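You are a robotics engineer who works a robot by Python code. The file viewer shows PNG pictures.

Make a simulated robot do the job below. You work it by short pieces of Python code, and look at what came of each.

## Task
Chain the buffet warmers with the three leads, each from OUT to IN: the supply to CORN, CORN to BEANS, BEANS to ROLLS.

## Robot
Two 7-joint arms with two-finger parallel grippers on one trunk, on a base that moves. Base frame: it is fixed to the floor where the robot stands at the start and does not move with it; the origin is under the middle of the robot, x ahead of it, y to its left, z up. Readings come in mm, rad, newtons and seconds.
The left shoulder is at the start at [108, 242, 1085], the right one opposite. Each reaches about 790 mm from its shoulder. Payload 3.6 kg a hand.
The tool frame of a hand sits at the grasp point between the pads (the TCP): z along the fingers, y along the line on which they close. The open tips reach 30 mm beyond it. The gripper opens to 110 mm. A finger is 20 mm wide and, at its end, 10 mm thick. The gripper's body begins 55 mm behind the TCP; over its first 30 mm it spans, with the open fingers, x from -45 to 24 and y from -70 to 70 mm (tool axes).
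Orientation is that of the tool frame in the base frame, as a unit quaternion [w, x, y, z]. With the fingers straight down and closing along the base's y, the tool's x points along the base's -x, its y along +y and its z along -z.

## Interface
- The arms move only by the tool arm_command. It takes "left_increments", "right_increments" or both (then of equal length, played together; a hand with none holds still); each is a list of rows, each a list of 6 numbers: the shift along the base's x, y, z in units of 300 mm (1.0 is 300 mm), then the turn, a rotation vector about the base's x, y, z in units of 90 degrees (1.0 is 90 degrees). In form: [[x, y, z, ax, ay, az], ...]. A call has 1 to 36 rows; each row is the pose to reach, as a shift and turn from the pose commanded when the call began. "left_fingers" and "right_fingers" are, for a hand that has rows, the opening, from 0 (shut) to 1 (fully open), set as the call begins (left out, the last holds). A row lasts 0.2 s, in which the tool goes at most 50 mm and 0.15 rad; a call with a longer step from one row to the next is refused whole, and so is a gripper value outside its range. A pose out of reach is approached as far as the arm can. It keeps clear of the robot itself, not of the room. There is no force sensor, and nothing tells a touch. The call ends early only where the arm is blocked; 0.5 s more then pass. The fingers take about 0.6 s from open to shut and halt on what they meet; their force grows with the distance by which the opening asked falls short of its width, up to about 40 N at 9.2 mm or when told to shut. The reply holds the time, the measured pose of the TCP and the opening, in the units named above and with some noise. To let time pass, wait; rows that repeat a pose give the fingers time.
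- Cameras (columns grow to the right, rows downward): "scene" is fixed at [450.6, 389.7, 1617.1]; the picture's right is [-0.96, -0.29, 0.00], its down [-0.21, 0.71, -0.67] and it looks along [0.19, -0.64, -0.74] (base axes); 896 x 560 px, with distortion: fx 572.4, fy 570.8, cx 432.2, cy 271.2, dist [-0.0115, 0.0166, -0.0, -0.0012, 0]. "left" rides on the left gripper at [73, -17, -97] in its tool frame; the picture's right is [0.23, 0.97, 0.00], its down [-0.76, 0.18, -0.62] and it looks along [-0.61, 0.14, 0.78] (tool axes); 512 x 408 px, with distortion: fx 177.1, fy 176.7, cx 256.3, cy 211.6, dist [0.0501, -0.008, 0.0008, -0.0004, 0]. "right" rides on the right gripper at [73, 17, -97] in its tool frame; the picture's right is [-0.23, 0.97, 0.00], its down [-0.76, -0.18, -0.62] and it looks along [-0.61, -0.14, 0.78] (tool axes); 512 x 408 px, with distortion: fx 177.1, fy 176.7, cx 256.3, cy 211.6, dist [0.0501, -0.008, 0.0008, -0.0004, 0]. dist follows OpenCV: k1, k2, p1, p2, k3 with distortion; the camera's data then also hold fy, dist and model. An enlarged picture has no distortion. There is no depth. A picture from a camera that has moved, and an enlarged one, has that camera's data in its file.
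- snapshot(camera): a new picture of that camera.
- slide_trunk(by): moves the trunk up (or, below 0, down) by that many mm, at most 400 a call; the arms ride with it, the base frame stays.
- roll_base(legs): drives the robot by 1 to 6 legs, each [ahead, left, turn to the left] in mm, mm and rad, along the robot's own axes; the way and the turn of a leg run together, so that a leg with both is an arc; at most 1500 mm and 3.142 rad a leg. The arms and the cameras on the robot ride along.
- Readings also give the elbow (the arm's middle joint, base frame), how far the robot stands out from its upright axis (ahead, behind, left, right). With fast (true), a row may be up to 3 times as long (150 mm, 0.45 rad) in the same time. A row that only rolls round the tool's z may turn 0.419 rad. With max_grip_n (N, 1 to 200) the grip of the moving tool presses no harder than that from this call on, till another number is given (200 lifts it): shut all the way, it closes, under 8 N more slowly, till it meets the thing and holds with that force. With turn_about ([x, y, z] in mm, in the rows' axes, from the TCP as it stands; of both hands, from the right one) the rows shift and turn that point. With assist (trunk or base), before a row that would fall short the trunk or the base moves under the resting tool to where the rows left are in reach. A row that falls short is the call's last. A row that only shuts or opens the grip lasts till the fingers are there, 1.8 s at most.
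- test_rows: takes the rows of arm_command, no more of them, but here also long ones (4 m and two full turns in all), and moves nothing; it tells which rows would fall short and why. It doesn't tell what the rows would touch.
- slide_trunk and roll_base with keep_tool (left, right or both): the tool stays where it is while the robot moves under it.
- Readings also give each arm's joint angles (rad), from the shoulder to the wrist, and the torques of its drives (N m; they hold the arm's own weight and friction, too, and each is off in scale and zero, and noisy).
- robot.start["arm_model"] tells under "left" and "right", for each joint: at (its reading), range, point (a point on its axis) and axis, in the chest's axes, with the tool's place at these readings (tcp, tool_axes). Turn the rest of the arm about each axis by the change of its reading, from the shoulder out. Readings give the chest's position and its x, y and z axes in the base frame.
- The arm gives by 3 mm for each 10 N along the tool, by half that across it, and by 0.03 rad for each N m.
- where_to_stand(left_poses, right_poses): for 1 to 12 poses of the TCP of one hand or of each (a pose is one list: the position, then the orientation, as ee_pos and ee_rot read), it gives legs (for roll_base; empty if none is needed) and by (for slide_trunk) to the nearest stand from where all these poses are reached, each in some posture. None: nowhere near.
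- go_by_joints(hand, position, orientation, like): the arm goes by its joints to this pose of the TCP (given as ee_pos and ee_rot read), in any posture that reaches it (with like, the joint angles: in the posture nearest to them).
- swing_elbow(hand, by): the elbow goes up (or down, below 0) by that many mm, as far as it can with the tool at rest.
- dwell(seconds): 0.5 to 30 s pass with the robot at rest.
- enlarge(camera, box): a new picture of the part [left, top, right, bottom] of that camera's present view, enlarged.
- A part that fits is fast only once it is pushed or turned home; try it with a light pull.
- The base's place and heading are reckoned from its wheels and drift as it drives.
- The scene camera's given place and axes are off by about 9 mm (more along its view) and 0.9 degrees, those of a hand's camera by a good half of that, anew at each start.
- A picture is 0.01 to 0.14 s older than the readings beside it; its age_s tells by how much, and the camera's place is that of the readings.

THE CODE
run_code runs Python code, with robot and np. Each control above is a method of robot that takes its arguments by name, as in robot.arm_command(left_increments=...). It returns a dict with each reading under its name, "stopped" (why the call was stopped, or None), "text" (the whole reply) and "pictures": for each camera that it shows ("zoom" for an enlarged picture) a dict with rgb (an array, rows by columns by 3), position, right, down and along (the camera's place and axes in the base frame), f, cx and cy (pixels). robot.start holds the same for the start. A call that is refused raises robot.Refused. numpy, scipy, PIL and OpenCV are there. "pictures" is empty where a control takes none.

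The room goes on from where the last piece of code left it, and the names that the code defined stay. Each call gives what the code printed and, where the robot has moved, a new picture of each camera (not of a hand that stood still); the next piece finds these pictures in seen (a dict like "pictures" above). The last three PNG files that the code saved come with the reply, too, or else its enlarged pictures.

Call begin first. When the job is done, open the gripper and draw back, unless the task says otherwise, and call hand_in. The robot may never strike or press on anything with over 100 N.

Request:
begin()

```text
The code runs in /workdir/runs/start0.
time: 0.0
left_ee_pos: [346.7, -43.3, 1179.9]
left_ee_rot: [0.001, -0.001, 1.0, 0.001]
left_opening: 109.8
left_joint angles: [2.613, 0.086, -1.473, 1.564, -1.496, 2.108, -2.288]
left_joint torques: [10.19, 4.27, 4.66, -4.18, 0.06, 0.05, -0.1]
left_elbow: [323.5, 239.5, 1311.4]
right_ee_pos: [349.5, -448.6, 1092.0]
right_ee_rot: [0.0, 0.0, 1.0, -0.001]
right_opening: 110.0
right_joint angles: [0.686, 2.068, -0.103, 1.997, 2.855, -2.1, 1.044]
right_joint torques: [5.54, 9.69, 8.05, -2.17, -0.06, -0.06, 0.02]
right_elbow: [73.3, -516.7, 1228.5]
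trunk travel left (down, up): [-203.0, 560.0]
robot x, y, heading: [2.8, -0.1, -0.002]
stands out: [409.0, 270.0, 306.0, 591.0]
chest position: [89.7, 0.2, 1090.0]
chest axes: [[0.9688, 0.0001, -0.248], [0.0, 1.0, 0.0002], [0.248, -0.0002, 0.9688]]
at 0 s; pictures: scene, right, left
```

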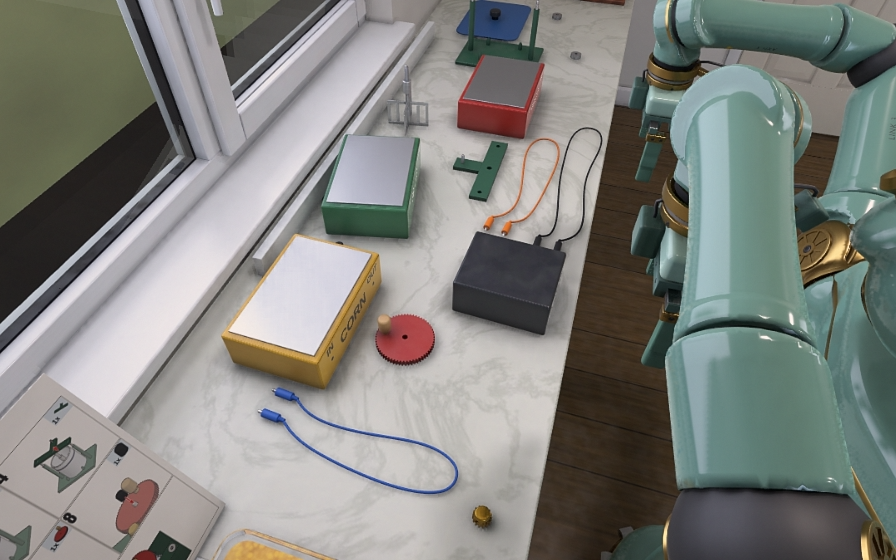

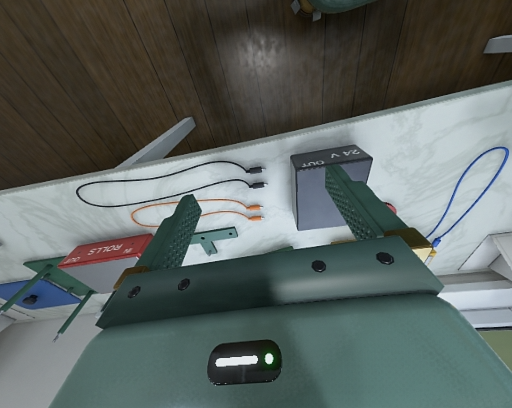

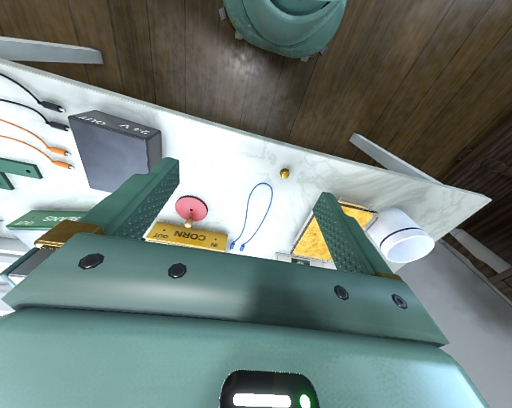

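```python
import numpy as np, cv2, json
from PIL import Image
print(robot.start.keys())
for k,v in robot.start.items():
    if k not in ('pictures','text'): print(k, v)
for k,p in robot.start['pictures'].items():
    print(k, {a:(b if a!='rgb' else b.shape) for a,b in p.items()})
r=robot.enlarge(camera='scene', box=[200,200,460,440])
Image.fromarray(r['pictures']['zoom']['rgb']).save('z1.png')
print({a:(b if a!='rgb' else b.shape) for a,b in r['pictures']['zoom'].items()})
r=robot.enlarge(camera='scene', box=[420,100,640,340])
Image.fromarray(r['pictures']['zoom']['rgb']).save('z2.png')
r=robot.enlarge(camera='scene', box=[300,20,580,260])
Image.fromarray(r['pictures']['zoom']['rgb']).save('z3.png')
```

```text
dict_keys(['stopped', 'text', 'time', 'left_ee_pos', 'left_ee_rot', 'left_opening', 'left_joint angles', 'left_joint torques', 'left_elbow', 'right_ee_pos', 'right_ee_rot', 'right_opening', 'right_joint angles', 'right_joint torques', 'right_elbow', 'trunk travel left (down, up)', 'robot x, y, heading', 'stands out', 'chest position', 'chest axes', 'pictures', 'arm_model'])
stopped None
time 0.0
left_ee_pos [346.7, -43.3, 1179.9]
left_ee_rot [0.001, -0.001, 1.0, 0.001]
left_opening 109.8
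left_joint angles [2.613, 0.086, -1.473, 1.564, -1.496, 2.108, -2.288]
left_joint torques [10.19, 4.27, 4.66, -4.18, 0.06, 0.05, -0.1]
left_elbow [323.5, 239.5, 1311.4]
right_ee_pos [349.5, -448.6, 1092.0]
right_ee_rot [0.0, 0.0, 1.0, -0.001]
right_opening 110.0
right_joint angles [0.686, 2.068, -0.103, 1.997, 2.855, -2.1, 1.044]
right_joint torques [5.54, 9.69, 8.05, -2.17, -0.06, -0.06, 0.02]
right_elbow [73.3, -516.7, 1228.5]
trunk travel left (down, up) [-203.0, 560.0]
robot x, y, heading [2.8, -0.1, -0.002]
stands out [409.0, 270.0, 306.0, 591.0]
chest position [89.7, 0.2, 1090.0]
chest axes [[0.9688, 0.0001, -0.248], [0.0, 1.0, 0.0002], [0.248, -0.0002, 0.9688]]
arm_model {'left': {'at': [2.61328, 0.08535, -1.47271, 1.56382, -1.49645, 2.10888, -2.2876], 'range': [[-1.15192, 2.96706], [-0.40143, 2.56563], [-2.56563, 2.56563], [0.03491, 2.51327], [-2.86234, 2.86234], [-2.86234, 2.86234], [-3.00197, 3.00197]], 'point': [[19.4, 173.9, 0.1], [19.4, 242.0, 0.1], [66.4, 249.9, 80.7], [174.7, 239.7, 272.3], [185.8, 151.1, 309.2], [178.3, -43.0, 334.4], [191.9, -43.0, 281.2]], 'axis': [[-0.0001, -1.0, 0.0002], [-0.8639, 0.0002, 0.5036], [-0.5018, -0.0854, -0.8608], [0.864, -0.0978, -0.4939], [0.0385, 0.9909, -0.1288], [0.5083, 0.5691, 0.6464], [-0.2481, 0.0002, 0.9687]], 'slides': [False, False, False, False, False, False, False], 'tcp': [225.4, -43.0, 150.4], 'tool_axes': [[-0.9687, 0.0, -0.2481], [0.0, 1.0, -0.0002], [0.2481, -0.0002, -0.9687]]}, 'right': {'at': [0.68591, 2.06891, -0.10385, 1.99735, 2.85588, -2.09963, 1.04423], 'range': [[-1.15192, 2.96706], [-0.40143, 2.56563], [-2.56563, 2.56563], [0.03491, 2.51327], [-2.86234, 2.86234], [-2.86234, 2.86234], [-3.00197, 3.00197]], 'point': [[19.4, -173.4, 0.2], [19.4, -241.5, 0.2], [-9.0, -323.7, 34.8], [-51.0, -517.0, 131.9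], [31.9, -511.5, 181.4], [203.9, -449.2, 251.3], [217.5, -449.2, 198.0]], 'axis': [[-0.0001, -1.0, 0.0002], [-0.7735, -0.0001, -0.6338], [-0.3029, -0.8784, 0.3698], [-0.4736, 0.4754, 0.7414], [0.8782, 0.3185, 0.3568], [0.849, -0.4358, -0.2988], [0.2479, -0.0005, -0.9688]], 'slides': [False, False, False, False, False, False, False], 'tcp': [251.0, -449.3, 67.2], 'tool_axes': [[-0.9688, 0.0004, -0.2479], [0.0005, 1.0, -0.0004], [0.2479, -0.0005, -0.9688]]}}
scene {'position': array([ 450.6,  389.7, 1617.1]), 'right': array([-0.9576, -0.288 ,  0.    ]), 'down': array([-0.213 ,  0.7085, -0.6728]), 'along': array([ 0.1937, -0.6443, -0.7398]), 'f': 572.4, 'cx': 432.2, 'cy': 271.2, 'fy': 570.8, 'dist': array([-0.0115,  0.0166, -0.    , -0.0012,  0.    ]), 'model': 'radial', 'age_s': 0.089, 'rgb': (560, 896, 3)}
right {'position': array([ 276.4, -433.7, 1189.6]), 'right': array([2.283e-01, 9.735e-01, 6.000e-04]), 'down': array([ 0.7613, -0.179 ,  0.6233]), 'along': array([ 0.6069, -0.1418, -0.782 ]), 'f': 177.1, 'cx': 256.3, 'cy': 211.6, 'fy': 176.7, 'dist': array([ 0.0501, -0.008 ,  0.0008, -0.0004,  0.    ]), 'model': 'radial', 'age_s': 0.02, 'rgb': (408, 512, 3)}
left {'position': array([ 272.7,  -61.9, 1276.3]), 'right': array([-2.259e-01,  9.741e-01,  5.000e-04]), 'down': array([0.7612, 0.1763, 0.6241]), 'along': array([ 0.6079,  0.1414, -0.7814]), 'f': 177.1, 'cx': 256.3, 'cy': 211.6, 'fy': 176.7, 'dist': array([ 0.0501, -0.008 ,  0.0008, -0.0004,  0.    ]), 'model': 'radial', 'age_s': 0.047, 'rgb': (408, 512, 3)}
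{'position': array([ 450.6,  389.7, 1617.1]), 'right': array([-0.9576, -0.288 ,  0.    ]), 'down': array([-0.213 ,  0.7085, -0.6728]), 'along': array([ 0.1937, -0.6443, -0.7398]), 'f': 1338.3, 'cx': 686.8, 'cy': 166.9, 'age_s': 0.089, 'rgb': (563, 896, 3)}
at 0 s; pictures: z1.png, z2.png, z3.png
```

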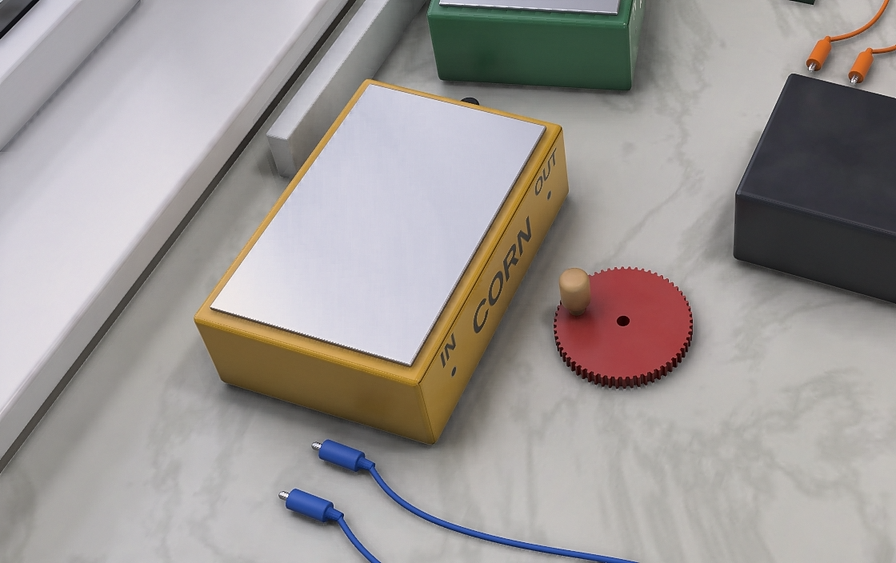

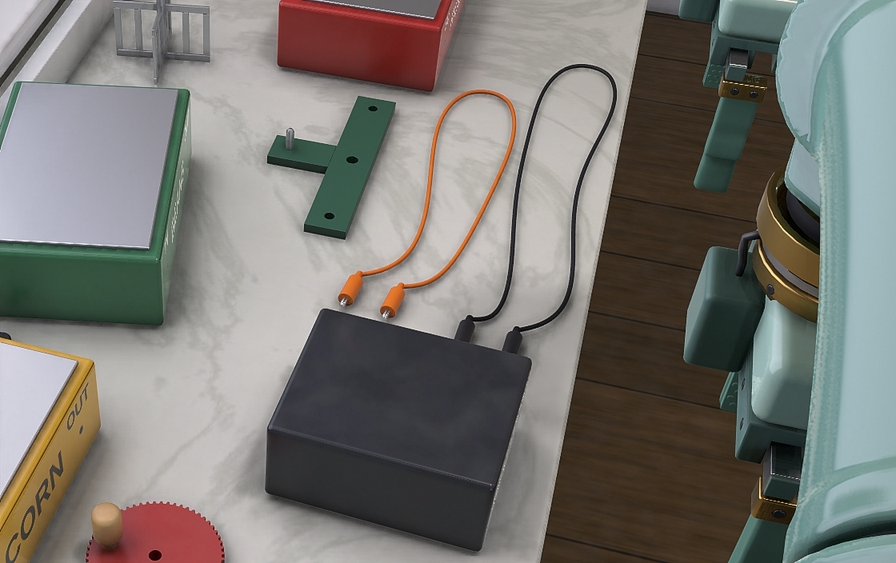

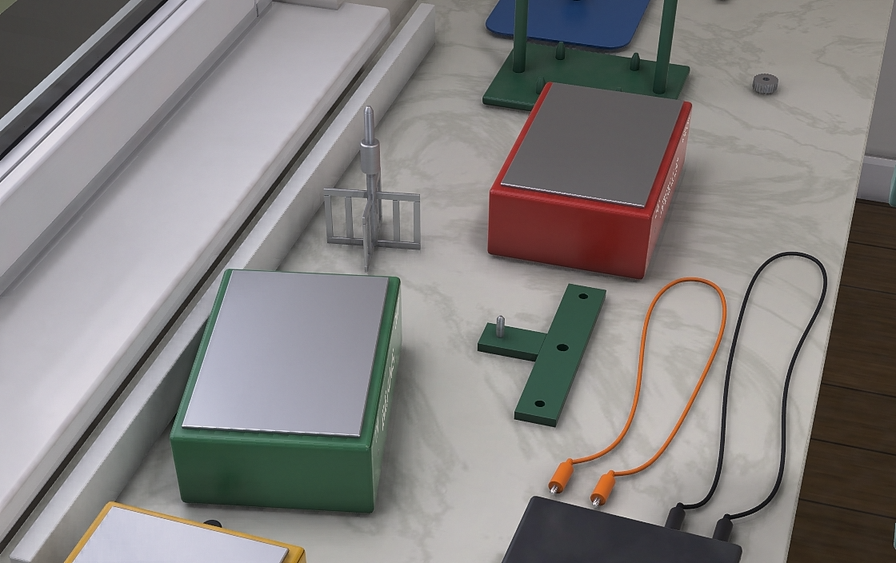

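```python
src = r'''
import numpy as np, cv2
from PIL import Image, ImageDraw
from scipy.spatial.transform import Rotation as Rot
np.set_printoptions(precision=3, suppress=True, linewidth=160)
def KD(p):
    K=np.array([[p['f'],0,p['cx']],[0,p.get('fy',p['f']),p['cy']],[0,0,1.]])
    D=np.array(p['dist'],float) if 'dist' in p else np.zeros(5)
    return K,D
def camR(p):
    return np.array([p['right'],p['down'],p['along']],float).T
def ray(p,uv):
    K,D=KD(p)
    n=cv2.undistortPointsIter(np.array([[uv]],float),K,D,None,None,(cv2.TERM_CRITERIA_COUNT|cv2.TERM_CRITERIA_EPS,50,1e-10))[0,0]
    d=camR(p)@np.array([n[0],n[1],1.]); return np.array(p['position'],float), d/np.linalg.norm(d)
def proj(p,X):
    K,D=KD(p); X=np.atleast_2d(np.array(X,float))
    c=(X-np.array(p['position']))@camR(p)
    uv,_=cv2.projectPoints(c,np.zeros(3),np.zeros(3),K,D)
    return uv[:,0,:].squeeze()
def onz(p,uv,z):
    o,d=ray(p,uv); return o+d*(z-o[2])/d[2]
def onplane(p,uv,P,n):
    o,d=ray(p,uv); n=np.array(n,float); return o+d*np.dot(np.array(P)-o,n)/np.dot(d,n)
def tri(obs):
    A=np.zeros((3,3));b=np.zeros(3);rs=[ray(p,uv) for p,uv in obs]
    for o,d in rs:
        M=np.eye(3)-np.outer(d,d);A+=M;b+=M@o
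    X=np.linalg.solve(A,b)
    return X,[float(np.round(np.linalg.norm(np.cross(X-o,d)),2)) for o,d in rs]
def q2R(q): return Rot.from_quat([q[1],q[2],q[3],q[0]]).as_matrix()
def R2q(R):
    x,y,z,w=Rot.from_matrix(R).as_quat(); return [float(w),float(x),float(y),float(z)]
'''
open('h.py','w').write(src); exec(src)
S0=robot.start['pictures']
sc,L,Rr=S0['scene'],S0['left'],S0['right']
print(tri([(sc,(482,516)),(L,(284,173))]))
print(tri([(sc,(405,337)),(L,(191,209))]))
print(tri([(sc,(487,226)),(Rr,(260,218))]))
print(tri([(sc,(506,231)),(Rr,(260,208))]))
print(tri([(sc,(476,232)),(Rr,(299,228)),(L,(91,188))]))
print(tri([(sc,(565,252)),(Rr,(296,168)),(L,(68,118))]))
Image.fromarray(cv2.resize(Rr['rgb'],None,fx=2.5,fy=2.5,interpolation=cv2.INTER_CUBIC)).save('a.png')
Image.fromarray(cv2.resize(L['rgb'],None,fx=2.5,fy=2.5,interpolation=cv2.INTER_CUBIC)).save('b.png')
```

```text
(array([478.334,  83.362, 780.944]), [15.58, 15.58])
(array([ 677.573, -183.484,  788.104]), [15.39, 15.39])
(array([ 600.192, -495.3  ,  792.346]), [9.23, 9.23])
(array([ 558.84 , -486.156,  798.209]), [10.12, 10.12])
(array([ 599.482, -400.834,  869.535]), [13.9, 0.64, 14.06])
(array([ 433.38 , -392.055,  871.579]), [13.47, 3.07, 11.03])
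at 0 s; pictures: a.png, b.png
```

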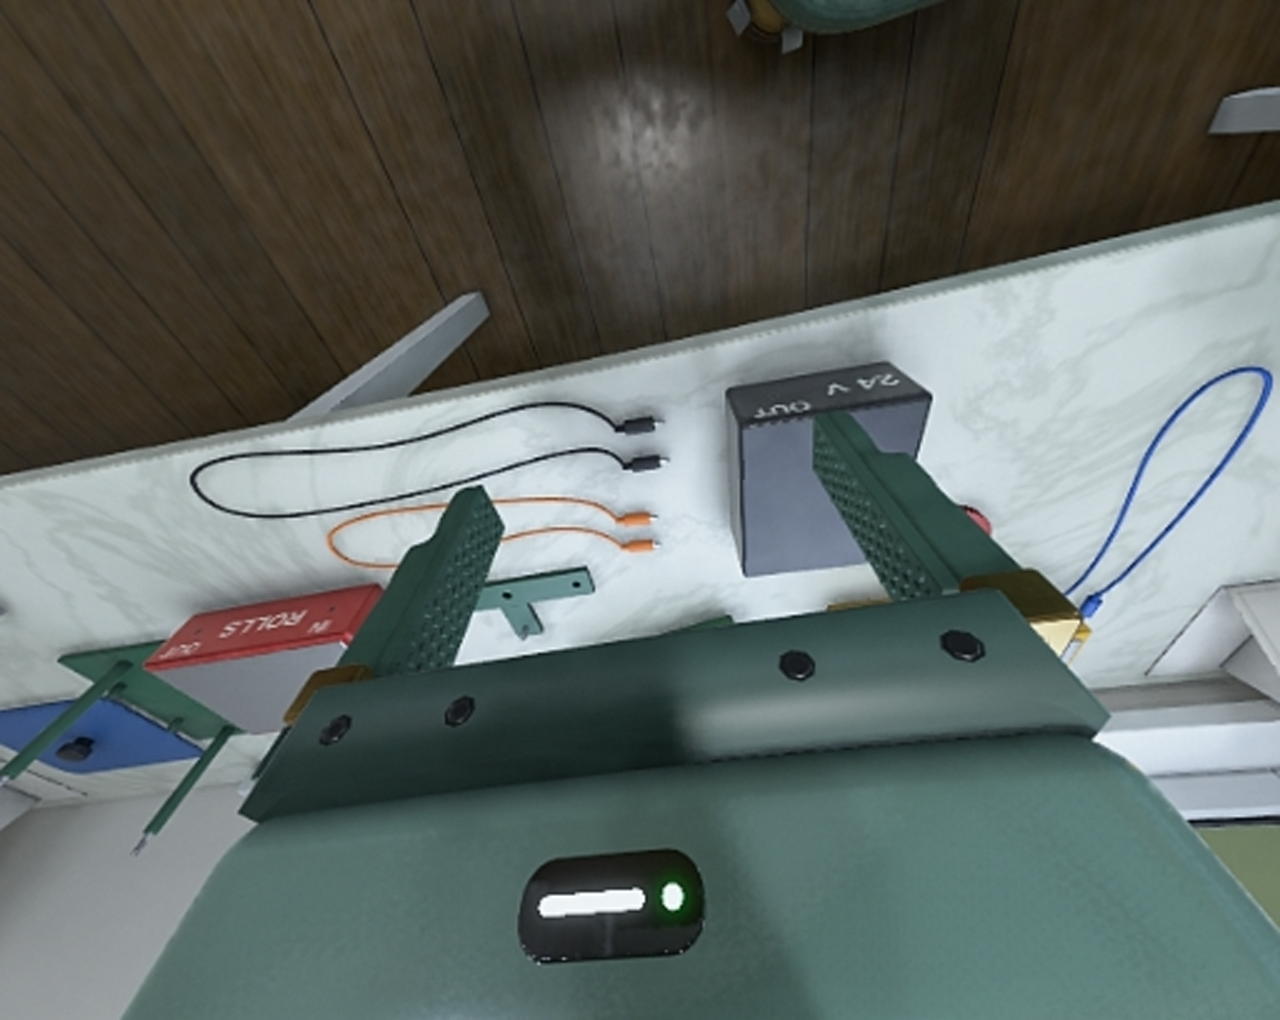

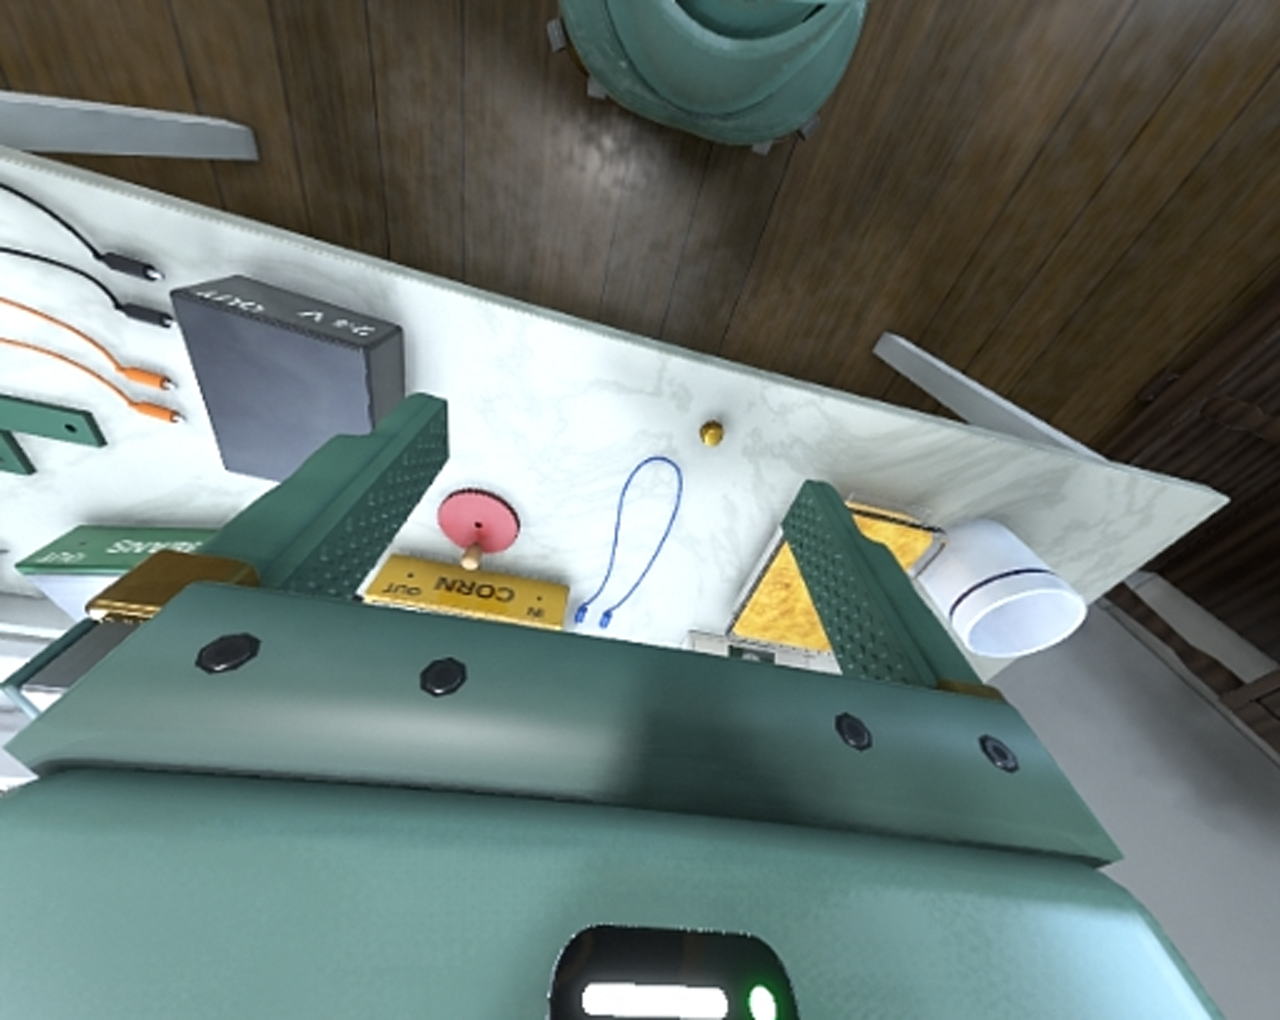

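```python
src2 = r'''
def ortho(p,z,xr,yr,s=1.0,grid=100):
    xs=np.arange(xr[1],xr[0],-1/s); ys=np.arange(yr[1],yr[0],-1/s)
    Y,X=np.meshgrid(ys,xs)
    P=np.stack([X.ravel(),Y.ravel(),np.full(X.size,z)],1)
    c=(P-np.array(p['position']))@camR(p)
    K,D=KD(p)
    x=c[:,0]/c[:,2];y=c[:,1]/c[:,2];r2=x*x+y*y
    k=1+D[0]*r2+D[1]*r2*r2
    xd=x*k+2*D[2]*x*y+D[3]*(r2+2*x*x); yd=y*k+D[2]*(r2+2*y*y)+2*D[3]*x*y
    u=K[0,0]*xd+K[0,2];v=K[1,1]*yd+K[1,2]
    bad=(c[:,2]<=0)|(r2>4); u[bad]=-10
    im=cv2.remap(p['rgb'],u.reshape(X.shape).astype('f4'),v.reshape(X.shape).astype('f4'),cv2.INTER_CUBIC)
    if grid:
        for g in range(int(np.ceil(xr[0]/grid))*grid,int(xr[1]),grid):
            r=int((xr[1]-g)*s);cv2.line(im,(0,r),(im.shape[1],r),(0,255,255),1);cv2.putText(im,str(g),(2,r-2),0,0.4,(255,0,0),1)
        for g in range(int(np.ceil(yr[0]/grid))*grid,int(yr[1]),grid):
            r=int((yr[1]-g)*s);cv2.line(im,(r,0),(r,im.shape[0]),(0,255,255),1);cv2.putText(im,str(g),(r+2,12),0,0.4,(255,0,0),1)
    return im
def save(im,n): Image.fromarray(im).save(n)
'''
open('h.py','a').write(src2); exec(src2)
save(ortho(sc,785,(300,1100),(-1400,400),0.8),'a.png')
for nm,uv in dict(cornFL=(324,388),cornFR=(381,283),beansFL=(408,238),rollsFL=(525,138),supFL=(544,334),supBL=(453,311),blue1=(285,395),blue2=(270,415),edge1=(528,560),edge2=(633,0)).items():
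    print(nm,onz(sc,uv,785))
```

```text
cornFL [764.55  -32.118 785.   ]
cornFR [ 754.128 -277.012  785.   ]
beansFL [ 743.417 -409.937  785.   ]
rollsFL [ 576.19  -833.741  785.   ]
supFL [ 433.178 -246.822  785.   ]
supBL [ 602.944 -250.579  785.   ]
blue1 [820.461  -1.557 785.   ]
blue2 [826.997  38.264 785.   ]
edge1 [392.643 133.063 785.   ]
edge2 [  367.037 -1760.52    785.   ]
at 0 s; pictures: a.png
```

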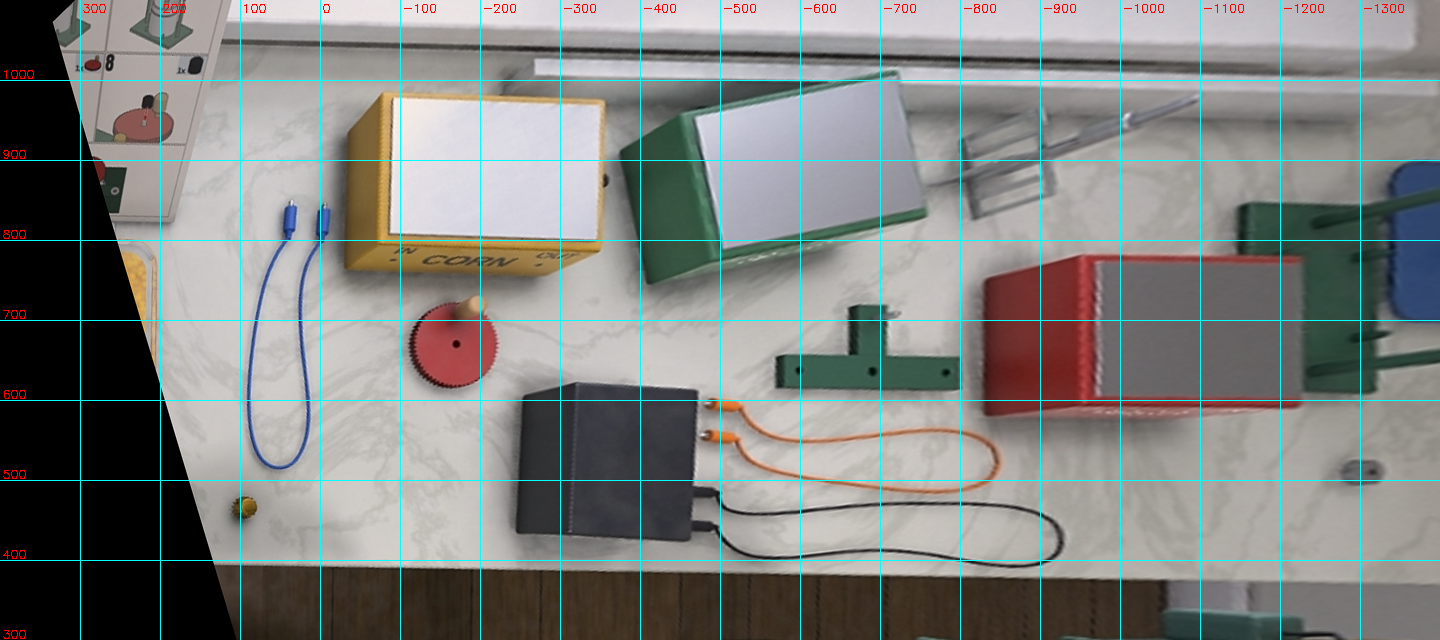

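```python
for i in range(4):
    r=robot.snapshot(camera='right')
    p=r['pictures']['right']
    print(r.get('time'),r.get('right_ee_pos'),r.get('right_ee_rot'),p['position'],p['along'],p['right'])
print(r['text'])
r=robot.enlarge(camera='right', box=[280,130,380,200]); save(r['pictures']['zoom']['rgb'],'a.png')
r=robot.enlarge(camera='right', box=[210,155,295,230]); save(r['pictures']['zoom']['rgb'],'b.png')
r=robot.enlarge(camera='scene', box=[240,360,390,450]); save(r['pictures']['zoom']['rgb'],'c.png')
print(r['text'])
```

```text
None None None [ 276.4 -433.7 1189.6] [ 0.607 -0.142 -0.782] [0.228 0.974 0.001]
None None None [ 276.4 -433.7 1189.6] [ 0.607 -0.142 -0.782] [0.228 0.974 0.001]
None None None [ 276.4 -433.7 1189.6] [ 0.607 -0.142 -0.782] [0.228 0.974 0.001]
None None None [ 276.4 -433.7 1189.6] [ 0.607 -0.142 -0.782] [0.228 0.974 0.001]
taken
5.97 times; it has an f, cx and cy of its own
at 0 s; pictures: a.png, b.png, c.png
```

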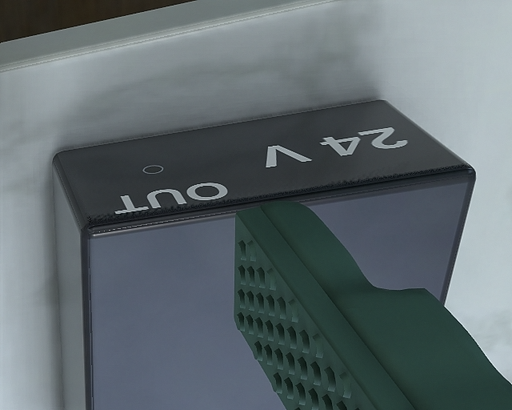

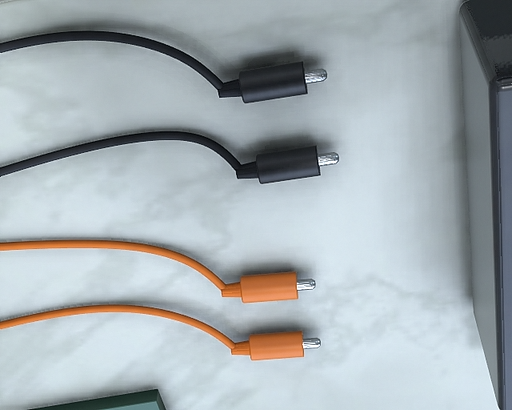

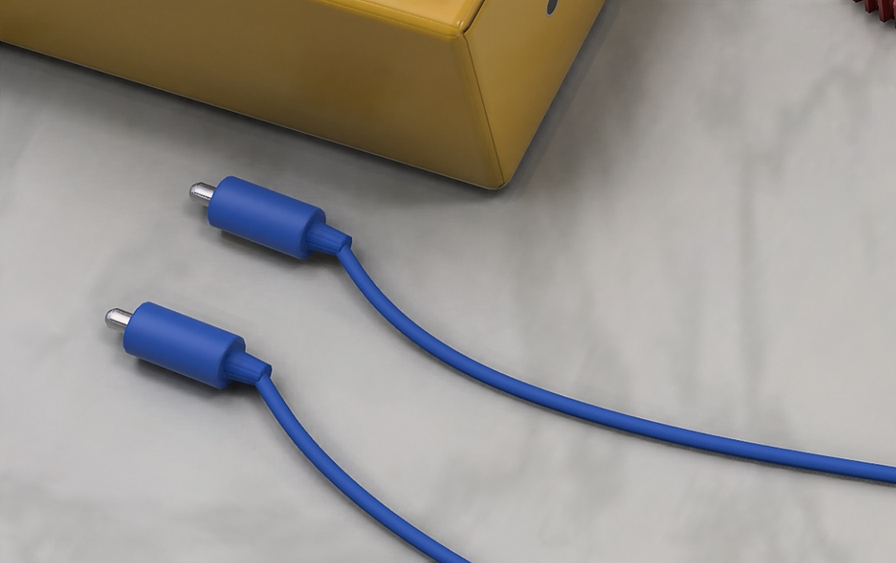

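```python
import time, pickle
src3 = r'''
RD=np.array([[-1,0,0],[0,1,0],[0,0,-1.]]).T   # fingers down, closing along y
def rz(a): return Rot.from_euler('z',a,degrees=True).as_matrix()
def ry(a): return Rot.from_euler('y',a,degrees=True).as_matrix()
def rx(a): return Rot.from_euler('x',a,degrees=True).as_matrix()
def ori(yaw=0,pitch=0,roll=0):
    # pitch>0: fingers lean to point forward (along the heading given by yaw)
    return rz(yaw)@rx(roll)@ry(-pitch)@RD
def upd(r):
    for k,v in r.items():
        if k not in ('pictures','text'): ST[k]=v
    if r.get('stopped'): print('STOPPED:',r['stopped'])
    return r
def meas(h): return np.array(ST[h+'_ee_pos'],float), q2R(ST[h+'_ee_rot'])
def sync(h=None):
    for k in ([h] if h else ['left','right']): CMD[k]=meas(k)
def mkrows(h,wps,v=35.,w=0.12):
    P0,R0=CMD[h]; rows=[]; Pa,Ra=P0,R0
    for P,R in wps:
        P=np.array(P,float); R=Ra if R is None else R
        rv=Rot.from_matrix(R@Ra.T).as_rotvec()
        n=max(1,int(np.ceil(max(np.linalg.norm(P-Pa)/v,np.linalg.norm(rv)/w)-1e-9)))
        for i in range(1,n+1):
            rows.append((Pa+(P-Pa)*i/n, Rot.from_rotvec(rv*i/n).as_matrix()@Ra))
        Pa,Ra=P,R
    return rows
def rel(rows,P0,R0):
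    return [[float(x) for x in np.r_[(P-P0)/300., Rot.from_matrix(R@R0.T).as_rotvec()/(np.pi/2)]] for P,R in rows]
def test(h,wps):
    rows=[(np.array(P,float),R) for P,R in wps]
    r=robot.test_rows(**{h+'_increments':rel(rows,*CMD[h])}); return r['text']
def path(h,wps,v=35.,w=0.12,fingers=None,hold=0,quiet=False,**kw):
    rows=mkrows(h,wps,v,w); rows+= [rows[-1]]*hold
    while rows:
        ch,rows=rows[:36],rows[36:]
        a={h+'_increments':rel(ch,*CMD[h])}; a.update(kw)
        if fingers is not None: a[h+'_fingers']=fingers
        r=upd(robot.arm_command(**a))
        P,R=meas(h); e=P-ch[-1][0]; er=Rot.from_matrix(R@ch[-1][1].T).as_rotvec()
        if r.get('stopped') or np.linalg.norm(e)>8 or np.linalg.norm(er)>0.06:
            print('!! short',h,P,e,er); print(r['text'][:400]); sync(h); raise RuntimeError('move short')
        CMD[h]=ch[-1]
    if not quiet: print(h,'at',P,'err',e,'rot err',er,'open',ST[h+'_opening'],'t',ST['time'])
    return r
def go(h,P,R=None,**kw): return path(h,[(P,R)],**kw)
def by(h,d,**kw): return path(h,[(CMD[h][0]+np.array(d,float),None)],**kw)
def grip(h,mm,**kw): return path(h,[(CMD[h][0],None)],fingers=float(np.clip(mm/110.,0,1)),**kw)
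def snap(c): return robot.snapshot(camera=c)['pictures'][c]
def zoom(c,box): return robot.enlarge(camera=c,box=[int(round(b)) for b in box])['pictures']['zoom']
def zoomat(c,X,k=6,p=None):
    p=p or snap(c); u,v=proj(p,X); H,W=p['rgb'].shape[:2]; w,h=W/k/2,H/k/2
    u=np.clip(u,w,W-w); v=np.clip(v,h,H-h)
    return zoom(c,[u-w,v-h,u+w,v+h])
'''
open('h.py','a').write(src3); exec(src3)
ST={};CMD={}; upd(robot.start); sync()
for P,R in [((650,20,950),ori()),((820,0,815),ori()),((820,0,815),ori(0,30)),((730,-65,845),ori()),((730,-65,845),ori(0,30)),((400,-360,845),ori())]:
    print(P,test('left',[(P,R)]))
for P,R in [((730,-245,845),ori()),((730,-440,845),ori(10)),((740,-620,845),ori(10)),((550,-865,845),ori()),((600,-500,815),ori(90)),((400,-360,845),ori())]:
    print(P,test('right',[(P,R)]))
```

```text
(650, 20, 950) every row is in reach
(820, 0, 815) left hand would fall short: row 1 (row 1: joint 7 at its end (1 is at the shoulder); short by 226.0 mm and 0.0 rad; no clear posture reaches the last pose from here; it does with the base 200.0 mm ahead and 0.0 to the left and the trunk moved by -150.0; with assist the robot looks for a place from which the rows are in reach)
(820, 0, 815) left hand would fall short: row 1 (row 1: the arm is stretched; short by 105.0 mm and 0.087 rad; the last pose is in reach with the trunk moved by -150.0 mm; with assist the robot looks for a place from which the rows are in reach)
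(730, -65, 845) left hand would fall short: row 1 (row 1: joint 7 at its end (1 is at the shoulder); short by 138.0 mm and 0.0 rad; no clear posture reaches the last pose from here; it does with the base 100.0 mm ahead and 0.0 to the left and the trunk moved by -150.0; with assist the robot looks for a place from which the rows are in reach)
(730, -65, 845) left hand would fall short: row 1 (row 1: joint 2 at its end (1 is at the shoulder); short by 15.0 mm and 0.017 rad; the last pose is in reach with the trunk moved by -150.0 mm; with assist the robot looks for a place from which the rows are in reach)
(400, -360, 845) left hand would fall short: row 1 (row 1: joint 2 at its end (1 is at the shoulder); short by 236.0 mm and 0.0 rad; no clear posture reaches the last pose from here; it does with the base 0.0 mm ahead and -200.0 to the left; with assist the robot looks for a place from which the rows are in reach)
(730, -245, 845) right hand would fall short: row 1 (row 1: joint 1, 2 at its end (1 is at the shoulder); short by 103.0 mm and 0.0 rad; the last pose is in reach with the trunk moved by -50.0 mm; with assist the robot looks for a place from which the rows are in reach)
(730, -440, 845) right hand would fall short: row 1 (row 1: joint 1, 2 at its end (1 is at the shoulder); short by 80.0 mm and 0.035 rad; the last pose is in reach with the trunk moved by -150.0 mm; with assist the robot looks for a place from which the rows are in reach)
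(740, -620, 845) right hand would fall short: row 1 (row 1: joint 1, 5 at its end (1 is at the shoulder); short by 155.0 mm and 0.052 rad; no clear posture reaches the last pose from here; it does with the base 141.0 mm ahead and -141.0 to the left; with assist the robot looks for a place from which the rows are in reach)
(550, -865, 845) right hand would fall short: row 1 (row 1: joint 5 at its end (1 is at the shoulder); short by 188.0 mm and 0.0 rad; no clear posture reaches the last pose from here; it does with the base 141.0 mm ahead and -141.0 to the left and the trunk moved by -150.0; with assist the robot looks for a place from which the rows are in reach)
(600, -500, 815) every row is in reach
(400, -360, 845) every row is in reach
at 0 s; pictures: scene
```

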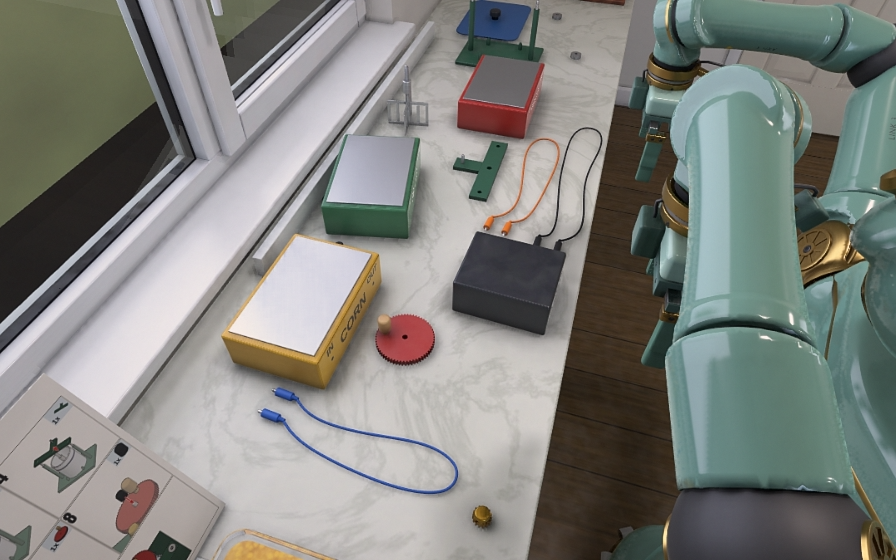

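```python
src4 = r'''
AM=robot.start['arm_model']
def chest():
    return np.array(ST['chest position'],float), np.array(ST['chest axes'],float).T
def fk(h,q,ch=None,full=False):
    m=AM[h]; R=np.eye(3); t=np.zeros(3); pts=[]; axs=[]
    for i in range(7):
        a=np.array(m['axis'][i]); a=a/np.linalg.norm(a); p=np.array(m['point'][i])
        pts.append(R@p+t); axs.append(R@a)
        Ri=Rot.from_rotvec(a*(q[i]-m['at'][i])).as_matrix()
        t=R@(p-Ri@p)+t; R=R@Ri
    P=R@np.array(m['tcp'])+t; Rt=R@np.array(m['tool_axes']).T
    c,C=ch or chest()
    if full: return C@P+c, C@Rt, np.array(pts)@C.T+c, np.array(axs)@C.T
    return C@P+c, C@Rt
def ik(h,P,R,q0,ch=None,it=80,k0=0.15):
    rg=np.array(AM[h]['range']); q=np.array(q0,float); mid=rg.mean(1); half=(rg[:,1]-rg[:,0])/2
    for n in range(it):
        p,r,pts,axs=fk(h,q,ch,True)
        e=np.r_[(np.array(P)-p)/300,Rot.from_matrix(R@r.T).as_rotvec()]
        J=np.vstack([np.cross(axs,p-pts).T/300,axs.T])
        Jp=J.T@np.linalg.inv(J@J.T+1e-3*np.eye(6))
        dq=Jp@e
        if n<it-12:
            u=(q-mid)/half; dq+=(np.eye(7)-Jp@J)@(-k0*u**3*half)
        s=np.abs(dq).max()
        if s>0.3: dq*=0.3/s
        q=np.clip(q+dq,rg[:,0]+0.01,rg[:,1]-0.01)
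    p,r=fk(h,q,ch)
    return q,np.linalg.norm(p-P),np.linalg.norm(Rot.from_matrix(R@r.T).as_rotvec())
def margin(h,q):
    rg=np.array(AM[h]['range']); return np.minimum(q-rg[:,0],rg[:,1]-q)
def iks(h,P,R,n=16,ch=None,seed=0):
    rng=np.random.default_rng(seed); rg=np.array(AM[h]['range']); out=[]
    for i in range(n):
        q,e,er=ik(h,P,R,rng.uniform(rg[:,0],rg[:,1])*0.8+0.2*rg.mean(1),ch)
        if e<2 and er<0.01 and all(np.abs(q-o).max()>0.4 for o in out): out.append(q)
    return sorted(out,key=lambda q:-margin(h,q).min())
'''
open('h.py','a').write(src4); exec(src4)
for h in ['left','right']:
    p,r,pts,axs=fk(h,ST[h+'_joint angles'],full=True); print(p); print(pts)
print('base front', onz(L,(290,57),100), onz(L,(290,57),200), onz(L,(290,57),0))
print('leg feet', onz(L,(100,57),0), onz(L,(353,138),0), onz(Rr,(192,122),0), onz(Rr,(487,45),0))
print('edge', onz(L,(200,120),785), onz(L,(400,176),785), onz(Rr,(100,170),785), onz(Rr,(400,106),785))
for q in iks('left',(600,50,950),ori(0,15)): print(q,margin('left',q).min(),fk('left',q,full=True)[2][3])
for q in iks('right',(600,-400,950),ori(0,15)): print(q,margin('right',q).min(),fk('right',q,full=True)[2][3])
```

```text
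[ 345.562  -42.72  1179.766]
[[ 108.52   174.102 1085.32 ]
 [ 108.52   242.202 1085.334]
 [ 174.057  250.151 1151.743]
 [ 326.55   240.066 1310.461]
 [ 346.512  151.475 1343.445]
 [ 345.607  -42.628 1369.706]
 [ 345.577  -42.655 1314.793]]
[ 349.75  -449.189 1092.884]
[[ 108.544 -173.198 1085.348]
 [ 108.544 -241.298 1085.334]
 [  89.639 -323.549 1125.812]
 [  73.088 -516.953 1230.12 ]
 [ 165.648 -511.432 1257.614]
 [ 349.563 -449.064 1282.921]
 [ 349.582 -449.071 1227.911]]
base front [201.105  92.199 100.   ] [207.192  79.098 200.   ] [195.019 105.299   0.   ]
leg feet [ 433.695 -867.123    0.   ] [489.26 665.99   0.  ] [ 434.974 -868.839    0.   ] [466.631 640.343   0.   ]
edge [ 402.245 -174.946  785.   ] [425.045 414.08  785.   ] [ 380.747 -841.116  785.   ] [ 399.387 -177.511  785.   ]
[ 1.913  0.293 -1.547  1.469  1.998 -1.852  1.764] 0.6948615934509921 [ 414.322  304.519 1114.191]
[ 2.203  0.24  -1.965  1.469 -1.825  1.449 -2.382] 0.6006136753531364 [ 399.892  290.309 1190.292]
[ 1.692  1.056 -1.233  1.537  1.989 -1.893  1.056] 0.8732388475691375 [ 285.897 -499.315 1072.041]
[-0.653  2.204  0.726  1.537  2.213 -1.278  0.782] 0.3617469232659749 [ 279.214 -481.354 1192.312]
[ 1.88  -0.389  1.501  1.537 -0.778 -1.891 -0.537] 0.012378604990955888 [ 407.681 -149.932 1105.137]
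[ 1.719  1.06  -1.272  1.537 -2.341  1.872  2.992] 0.009999999999999787 [ 285.266 -499.918 1075.89 ]
at 0 s; pictures: none, as the robot has not moved
```

```python
src5 = r'''
def gj(h,P,R,like=None):
    a=dict(hand=h,position=[float(x) for x in P],orientation=R2q(R))
    if like is not None: a['like']=[float(x) for x in like]
    r=upd(robot.go_by_joints(**a)); p,rr=meas(h)
    if np.linalg.norm(p-P)<4: CMD[h]=(np.array(P,float),R)
    else: sync(h)
    print(h,p,ST[h+'_joint angles'],ST[h+'_elbow'],ST['time']); return r
'''
open('h.py','a').write(src5); exec(src5)
q,e,er=ik('left',(520,80,1080),ori(0,10),[1.913,0.293,-1.547,1.469,1.998,-1.852,1.764]); print(q,e,er)
r=gj('left',(520,80,1080),ori(0,10),q); print(r['text'])
q,e,er=ik('right',(500,-450,1080),ori(0,10),[1.692,1.056,-1.233,1.537,1.989,-1.893,1.056]); print(q,e,er)
r=gj('right',(500,-450,1080),ori(0,10),q)
```

```text
[ 2.339  0.415 -1.664  1.651  2.519 -1.943  1.858] 7.105427357601002e-14 5.301508410133687e-16
left [ 520.4   80.7 1080.4] [2.379, 0.412, -1.707, 1.651, 2.534, -1.906, 1.826] [364.0, 339.7, 1236.2] 5.7
time: 5.7
left_ee_pos: [520.4, 80.7, 1080.4]
left_ee_rot: [0.087, 0.002, 0.996, 0.001]
left_opening: 109.8
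left_joint angles: [2.379, 0.412, -1.707, 1.651, 2.534, -1.906, 1.826]
left_joint torques: [14.43, 0.53, 6.33, -2.83, -0.08, 0.03, -0.11]
left_elbow: [364.0, 339.7, 1236.2]
right_ee_pos: [349.5, -448.5, 1092.2]
right_ee_rot: [-0.001, 0.0, 1.0, -0.001]
right_opening: 110.0
right_joint angles: [0.689, 2.075, -0.103, 1.995, 2.864, -2.103, 1.042]
right_joint torques: [5.52, 9.72, 7.96, -2.12, -0.06, -0.06, 0.04]
right_elbow: [70.2, -517.0, 1230.3]
trunk travel left (down, up): [-203.0, 560.0]
robot x, y, heading: [2.8, -0.1, -0.002]
stands out: [554.0, 270.0, 405.0, 590.0]
chest position: [89.5, -0.7, 1088.0]
chest axes: [[0.9682, 0.0, -0.2502], [0.0, 1.0, 0.0001], [0.2502, -0.0001, 0.9682]]
[ 2.282  1.255 -1.552  1.635  2.557 -2.353  1.273] 5.684341886080802e-14 9.352522519767783e-17
right [ 499.8 -450.2 1078.8] [2.105, 1.257, -1.403, 1.641, 2.513, -2.36, 1.276] [220.4, -531.6, 1139.4] 9.0
at 9 s; pictures: scene, right, left
```

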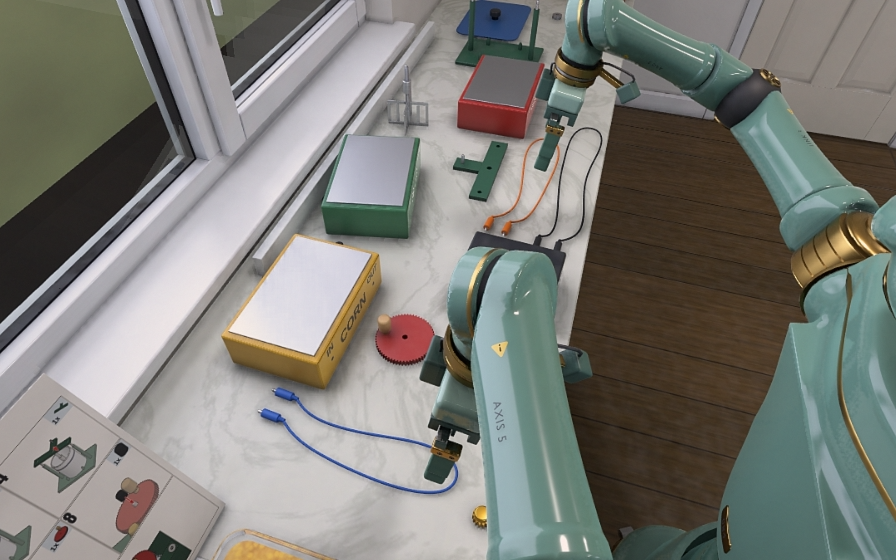

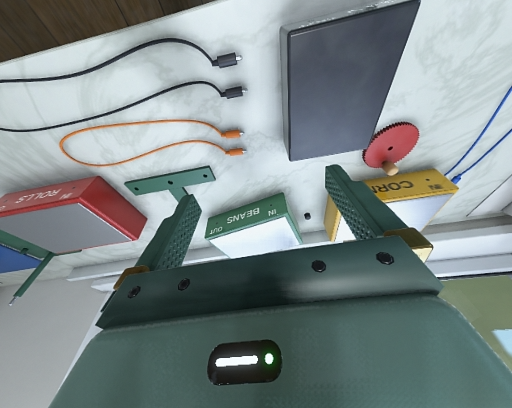

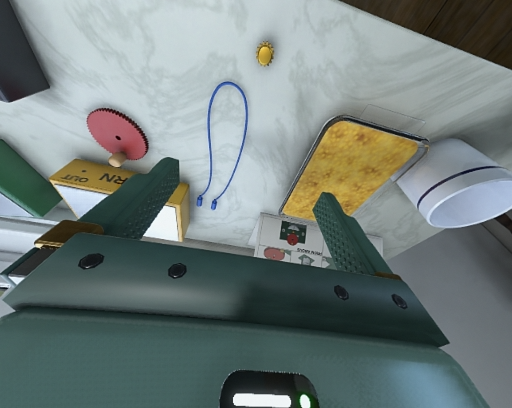

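```python
def capture(h,boxes=None):
    p=snap(h); P,R=meas(h)
    boxes=boxes or [[x,y,x+170,y+135] for y in (0,110) for x in (0,171,342)]
    return dict(h=h,P=P,R=R,cmd=CMD[h],full=p,tiles=[zoom(h,b) for b in boxes],boxes=boxes,q=ST[h+'_joint angles'])
CAL={'left':[],'right':[]}
posesL=[((560,60,980),ori(0,0)),((560,60,930),ori(0,25)),((540,100,950),ori(-45,0)),((560,60,950),ori(-90,0)),((560,60,950),ori(-45,-20)),((560,40,950),ori(0,-10,25)),((560,40,950),ori(0,0,-25)),((560,20,950),ori(45,0)),((560,20,950),ori(80,10))]
for P,R in posesL: print(test('left',[(P,R)])[:150])
t=time.time()
for P,R in posesL[:3]:
    go('left',P,R); CAL['left'].append(capture('left')); print(time.time()-t)
c=CAL['left'][-1]; save(np.vstack([np.hstack([t['rgb'] for t in c['tiles'][:3]]),np.hstack([t['rgb'] for t in c['tiles'][3:]])]),'a.png')
```

```text
every row is in reach
every row is in reach
every row is in reach
every row is in reach
every row is in reach
every row is in reach
every row is in reach
every row is in reach
every row is in reach
left at [560.8  61.  979.5] err [ 0.8  1.  -0.5] rot err [0.004 0.    0.   ] open 109.8 t 10.2
3.991013765335083
left at [560.   58.5 929.4] err [ 0.  -1.5 -0.6] rot err [-0.004 -0.003  0.001] open 109.8 t 11.4
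8.141522645950317
left at [539.6  99.3 951.5] err [-0.4 -0.7  1.5] rot err [-0.004 -0.    -0.003] open 109.8 t 13.4
12.483909130096436
at 13 s; pictures: scene, left, a.png
```

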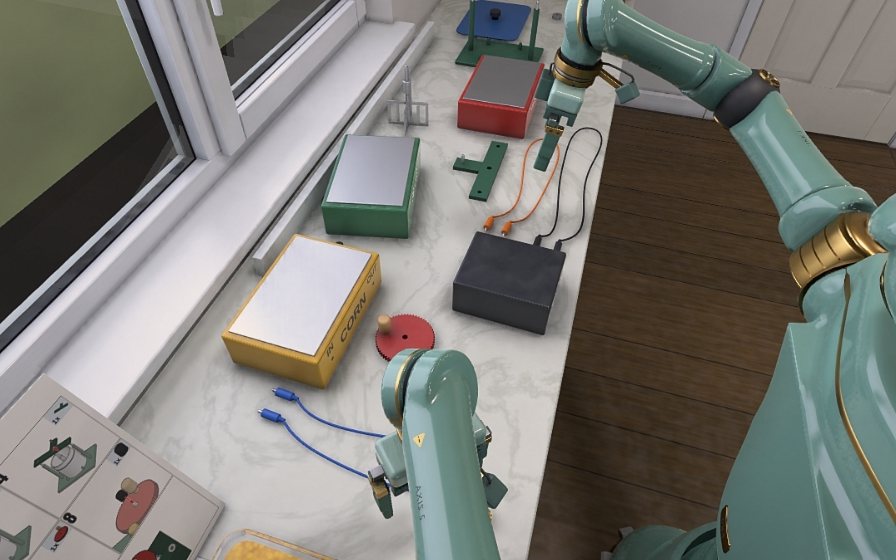

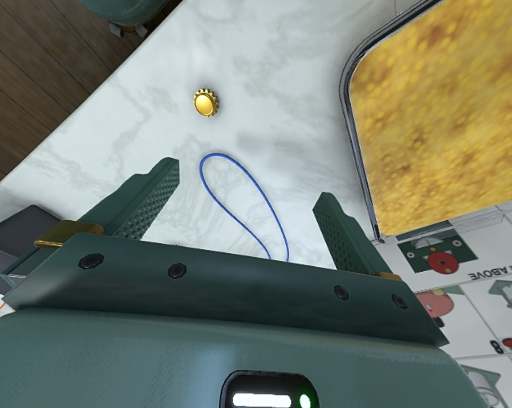

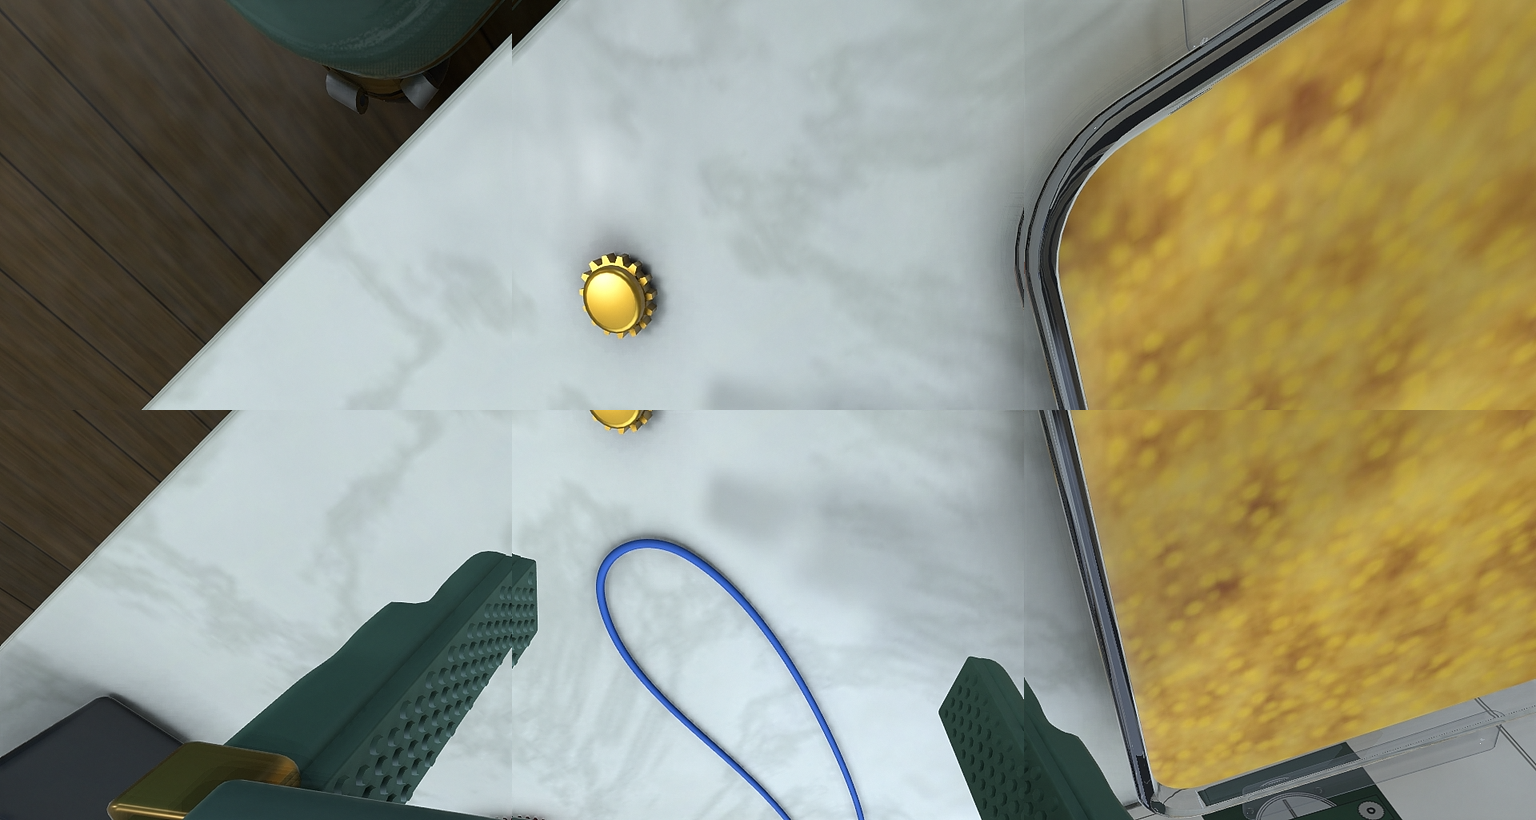

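```python
for P,R in posesL[3:]:
    go('left',P,R); CAL['left'].append(capture('left'))
ims=[c['full']['rgb'] for c in CAL['left']]
save(np.vstack([np.hstack(ims[i:i+3]) for i in (0,3,6)]),'a.png')
for c in CAL['left']:
    p=c['full']; print(c['R'].T@(p['position']-c['P']), Rot.from_matrix(c['R'].T@camR(p)).as_rotvec(), c['P']-c['cmd'][0])
```

```text
left at [560.8  59.3 950.1] err [ 0.8 -0.7  0.1] rot err [-0.003  0.003  0.   ] open 109.8 t 15.4
left at [559.6  59.1 948.9] err [-0.4 -0.9 -1.1] rot err [-0.003 -0.004 -0.   ] open 109.8 t 17.7
left at [560.   40.9 950.1] err [0.  0.9 0.1] rot err [ 0.001 -0.003  0.004] open 109.8 t 19.8
left at [559.5  40.6 950. ] err [-0.5  0.6  0. ] rot err [-0.001 -0.001 -0.006] open 109.8 t 21.9
left at [559.7  20.7 950.4] err [-0.3  0.7  0.4] rot err [-0.001 -0.003  0.   ] open 109.8 t 23.9
left at [558.9  20.3 949.5] err [-1.1  0.3 -0.5] rot err [ 0.001 -0.002  0.004] open 109.8 t 25.5
[ 73.8   -16.609 -97.867] [-0.568 -0.451  1.288] [ 0.8  1.  -0.5]
[ 73.003 -16.733 -97.894] [-0.568 -0.45   1.289] [ 0.  -1.5 -0.6]
[ 72.101 -17.546 -95.794] [-0.567 -0.451  1.288] [-0.4 -0.7  1.5]
[ 72.127 -17.073 -96.557] [-0.568 -0.449  1.287] [ 0.8 -0.7  0.1]
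[ 72.397 -17.007 -97.611] [-0.567 -0.447  1.289] [-0.4 -0.9 -1.1]
[ 72.45  -17.608 -96.207] [-0.567 -0.452  1.291] [0.  0.9 0.1]
[ 72.812 -19.849 -97.356] [-0.572 -0.45   1.286] [-0.5  0.6  0. ]
[ 72.452 -17.331 -97.433] [-0.568 -0.45   1.289] [-0.3  0.7  0.4]
[ 75.207 -17.271 -96.761] [-0.572 -0.451  1.286] [-1.1  0.3 -0.5]
at 26 s; pictures: scene, left, a.png
```

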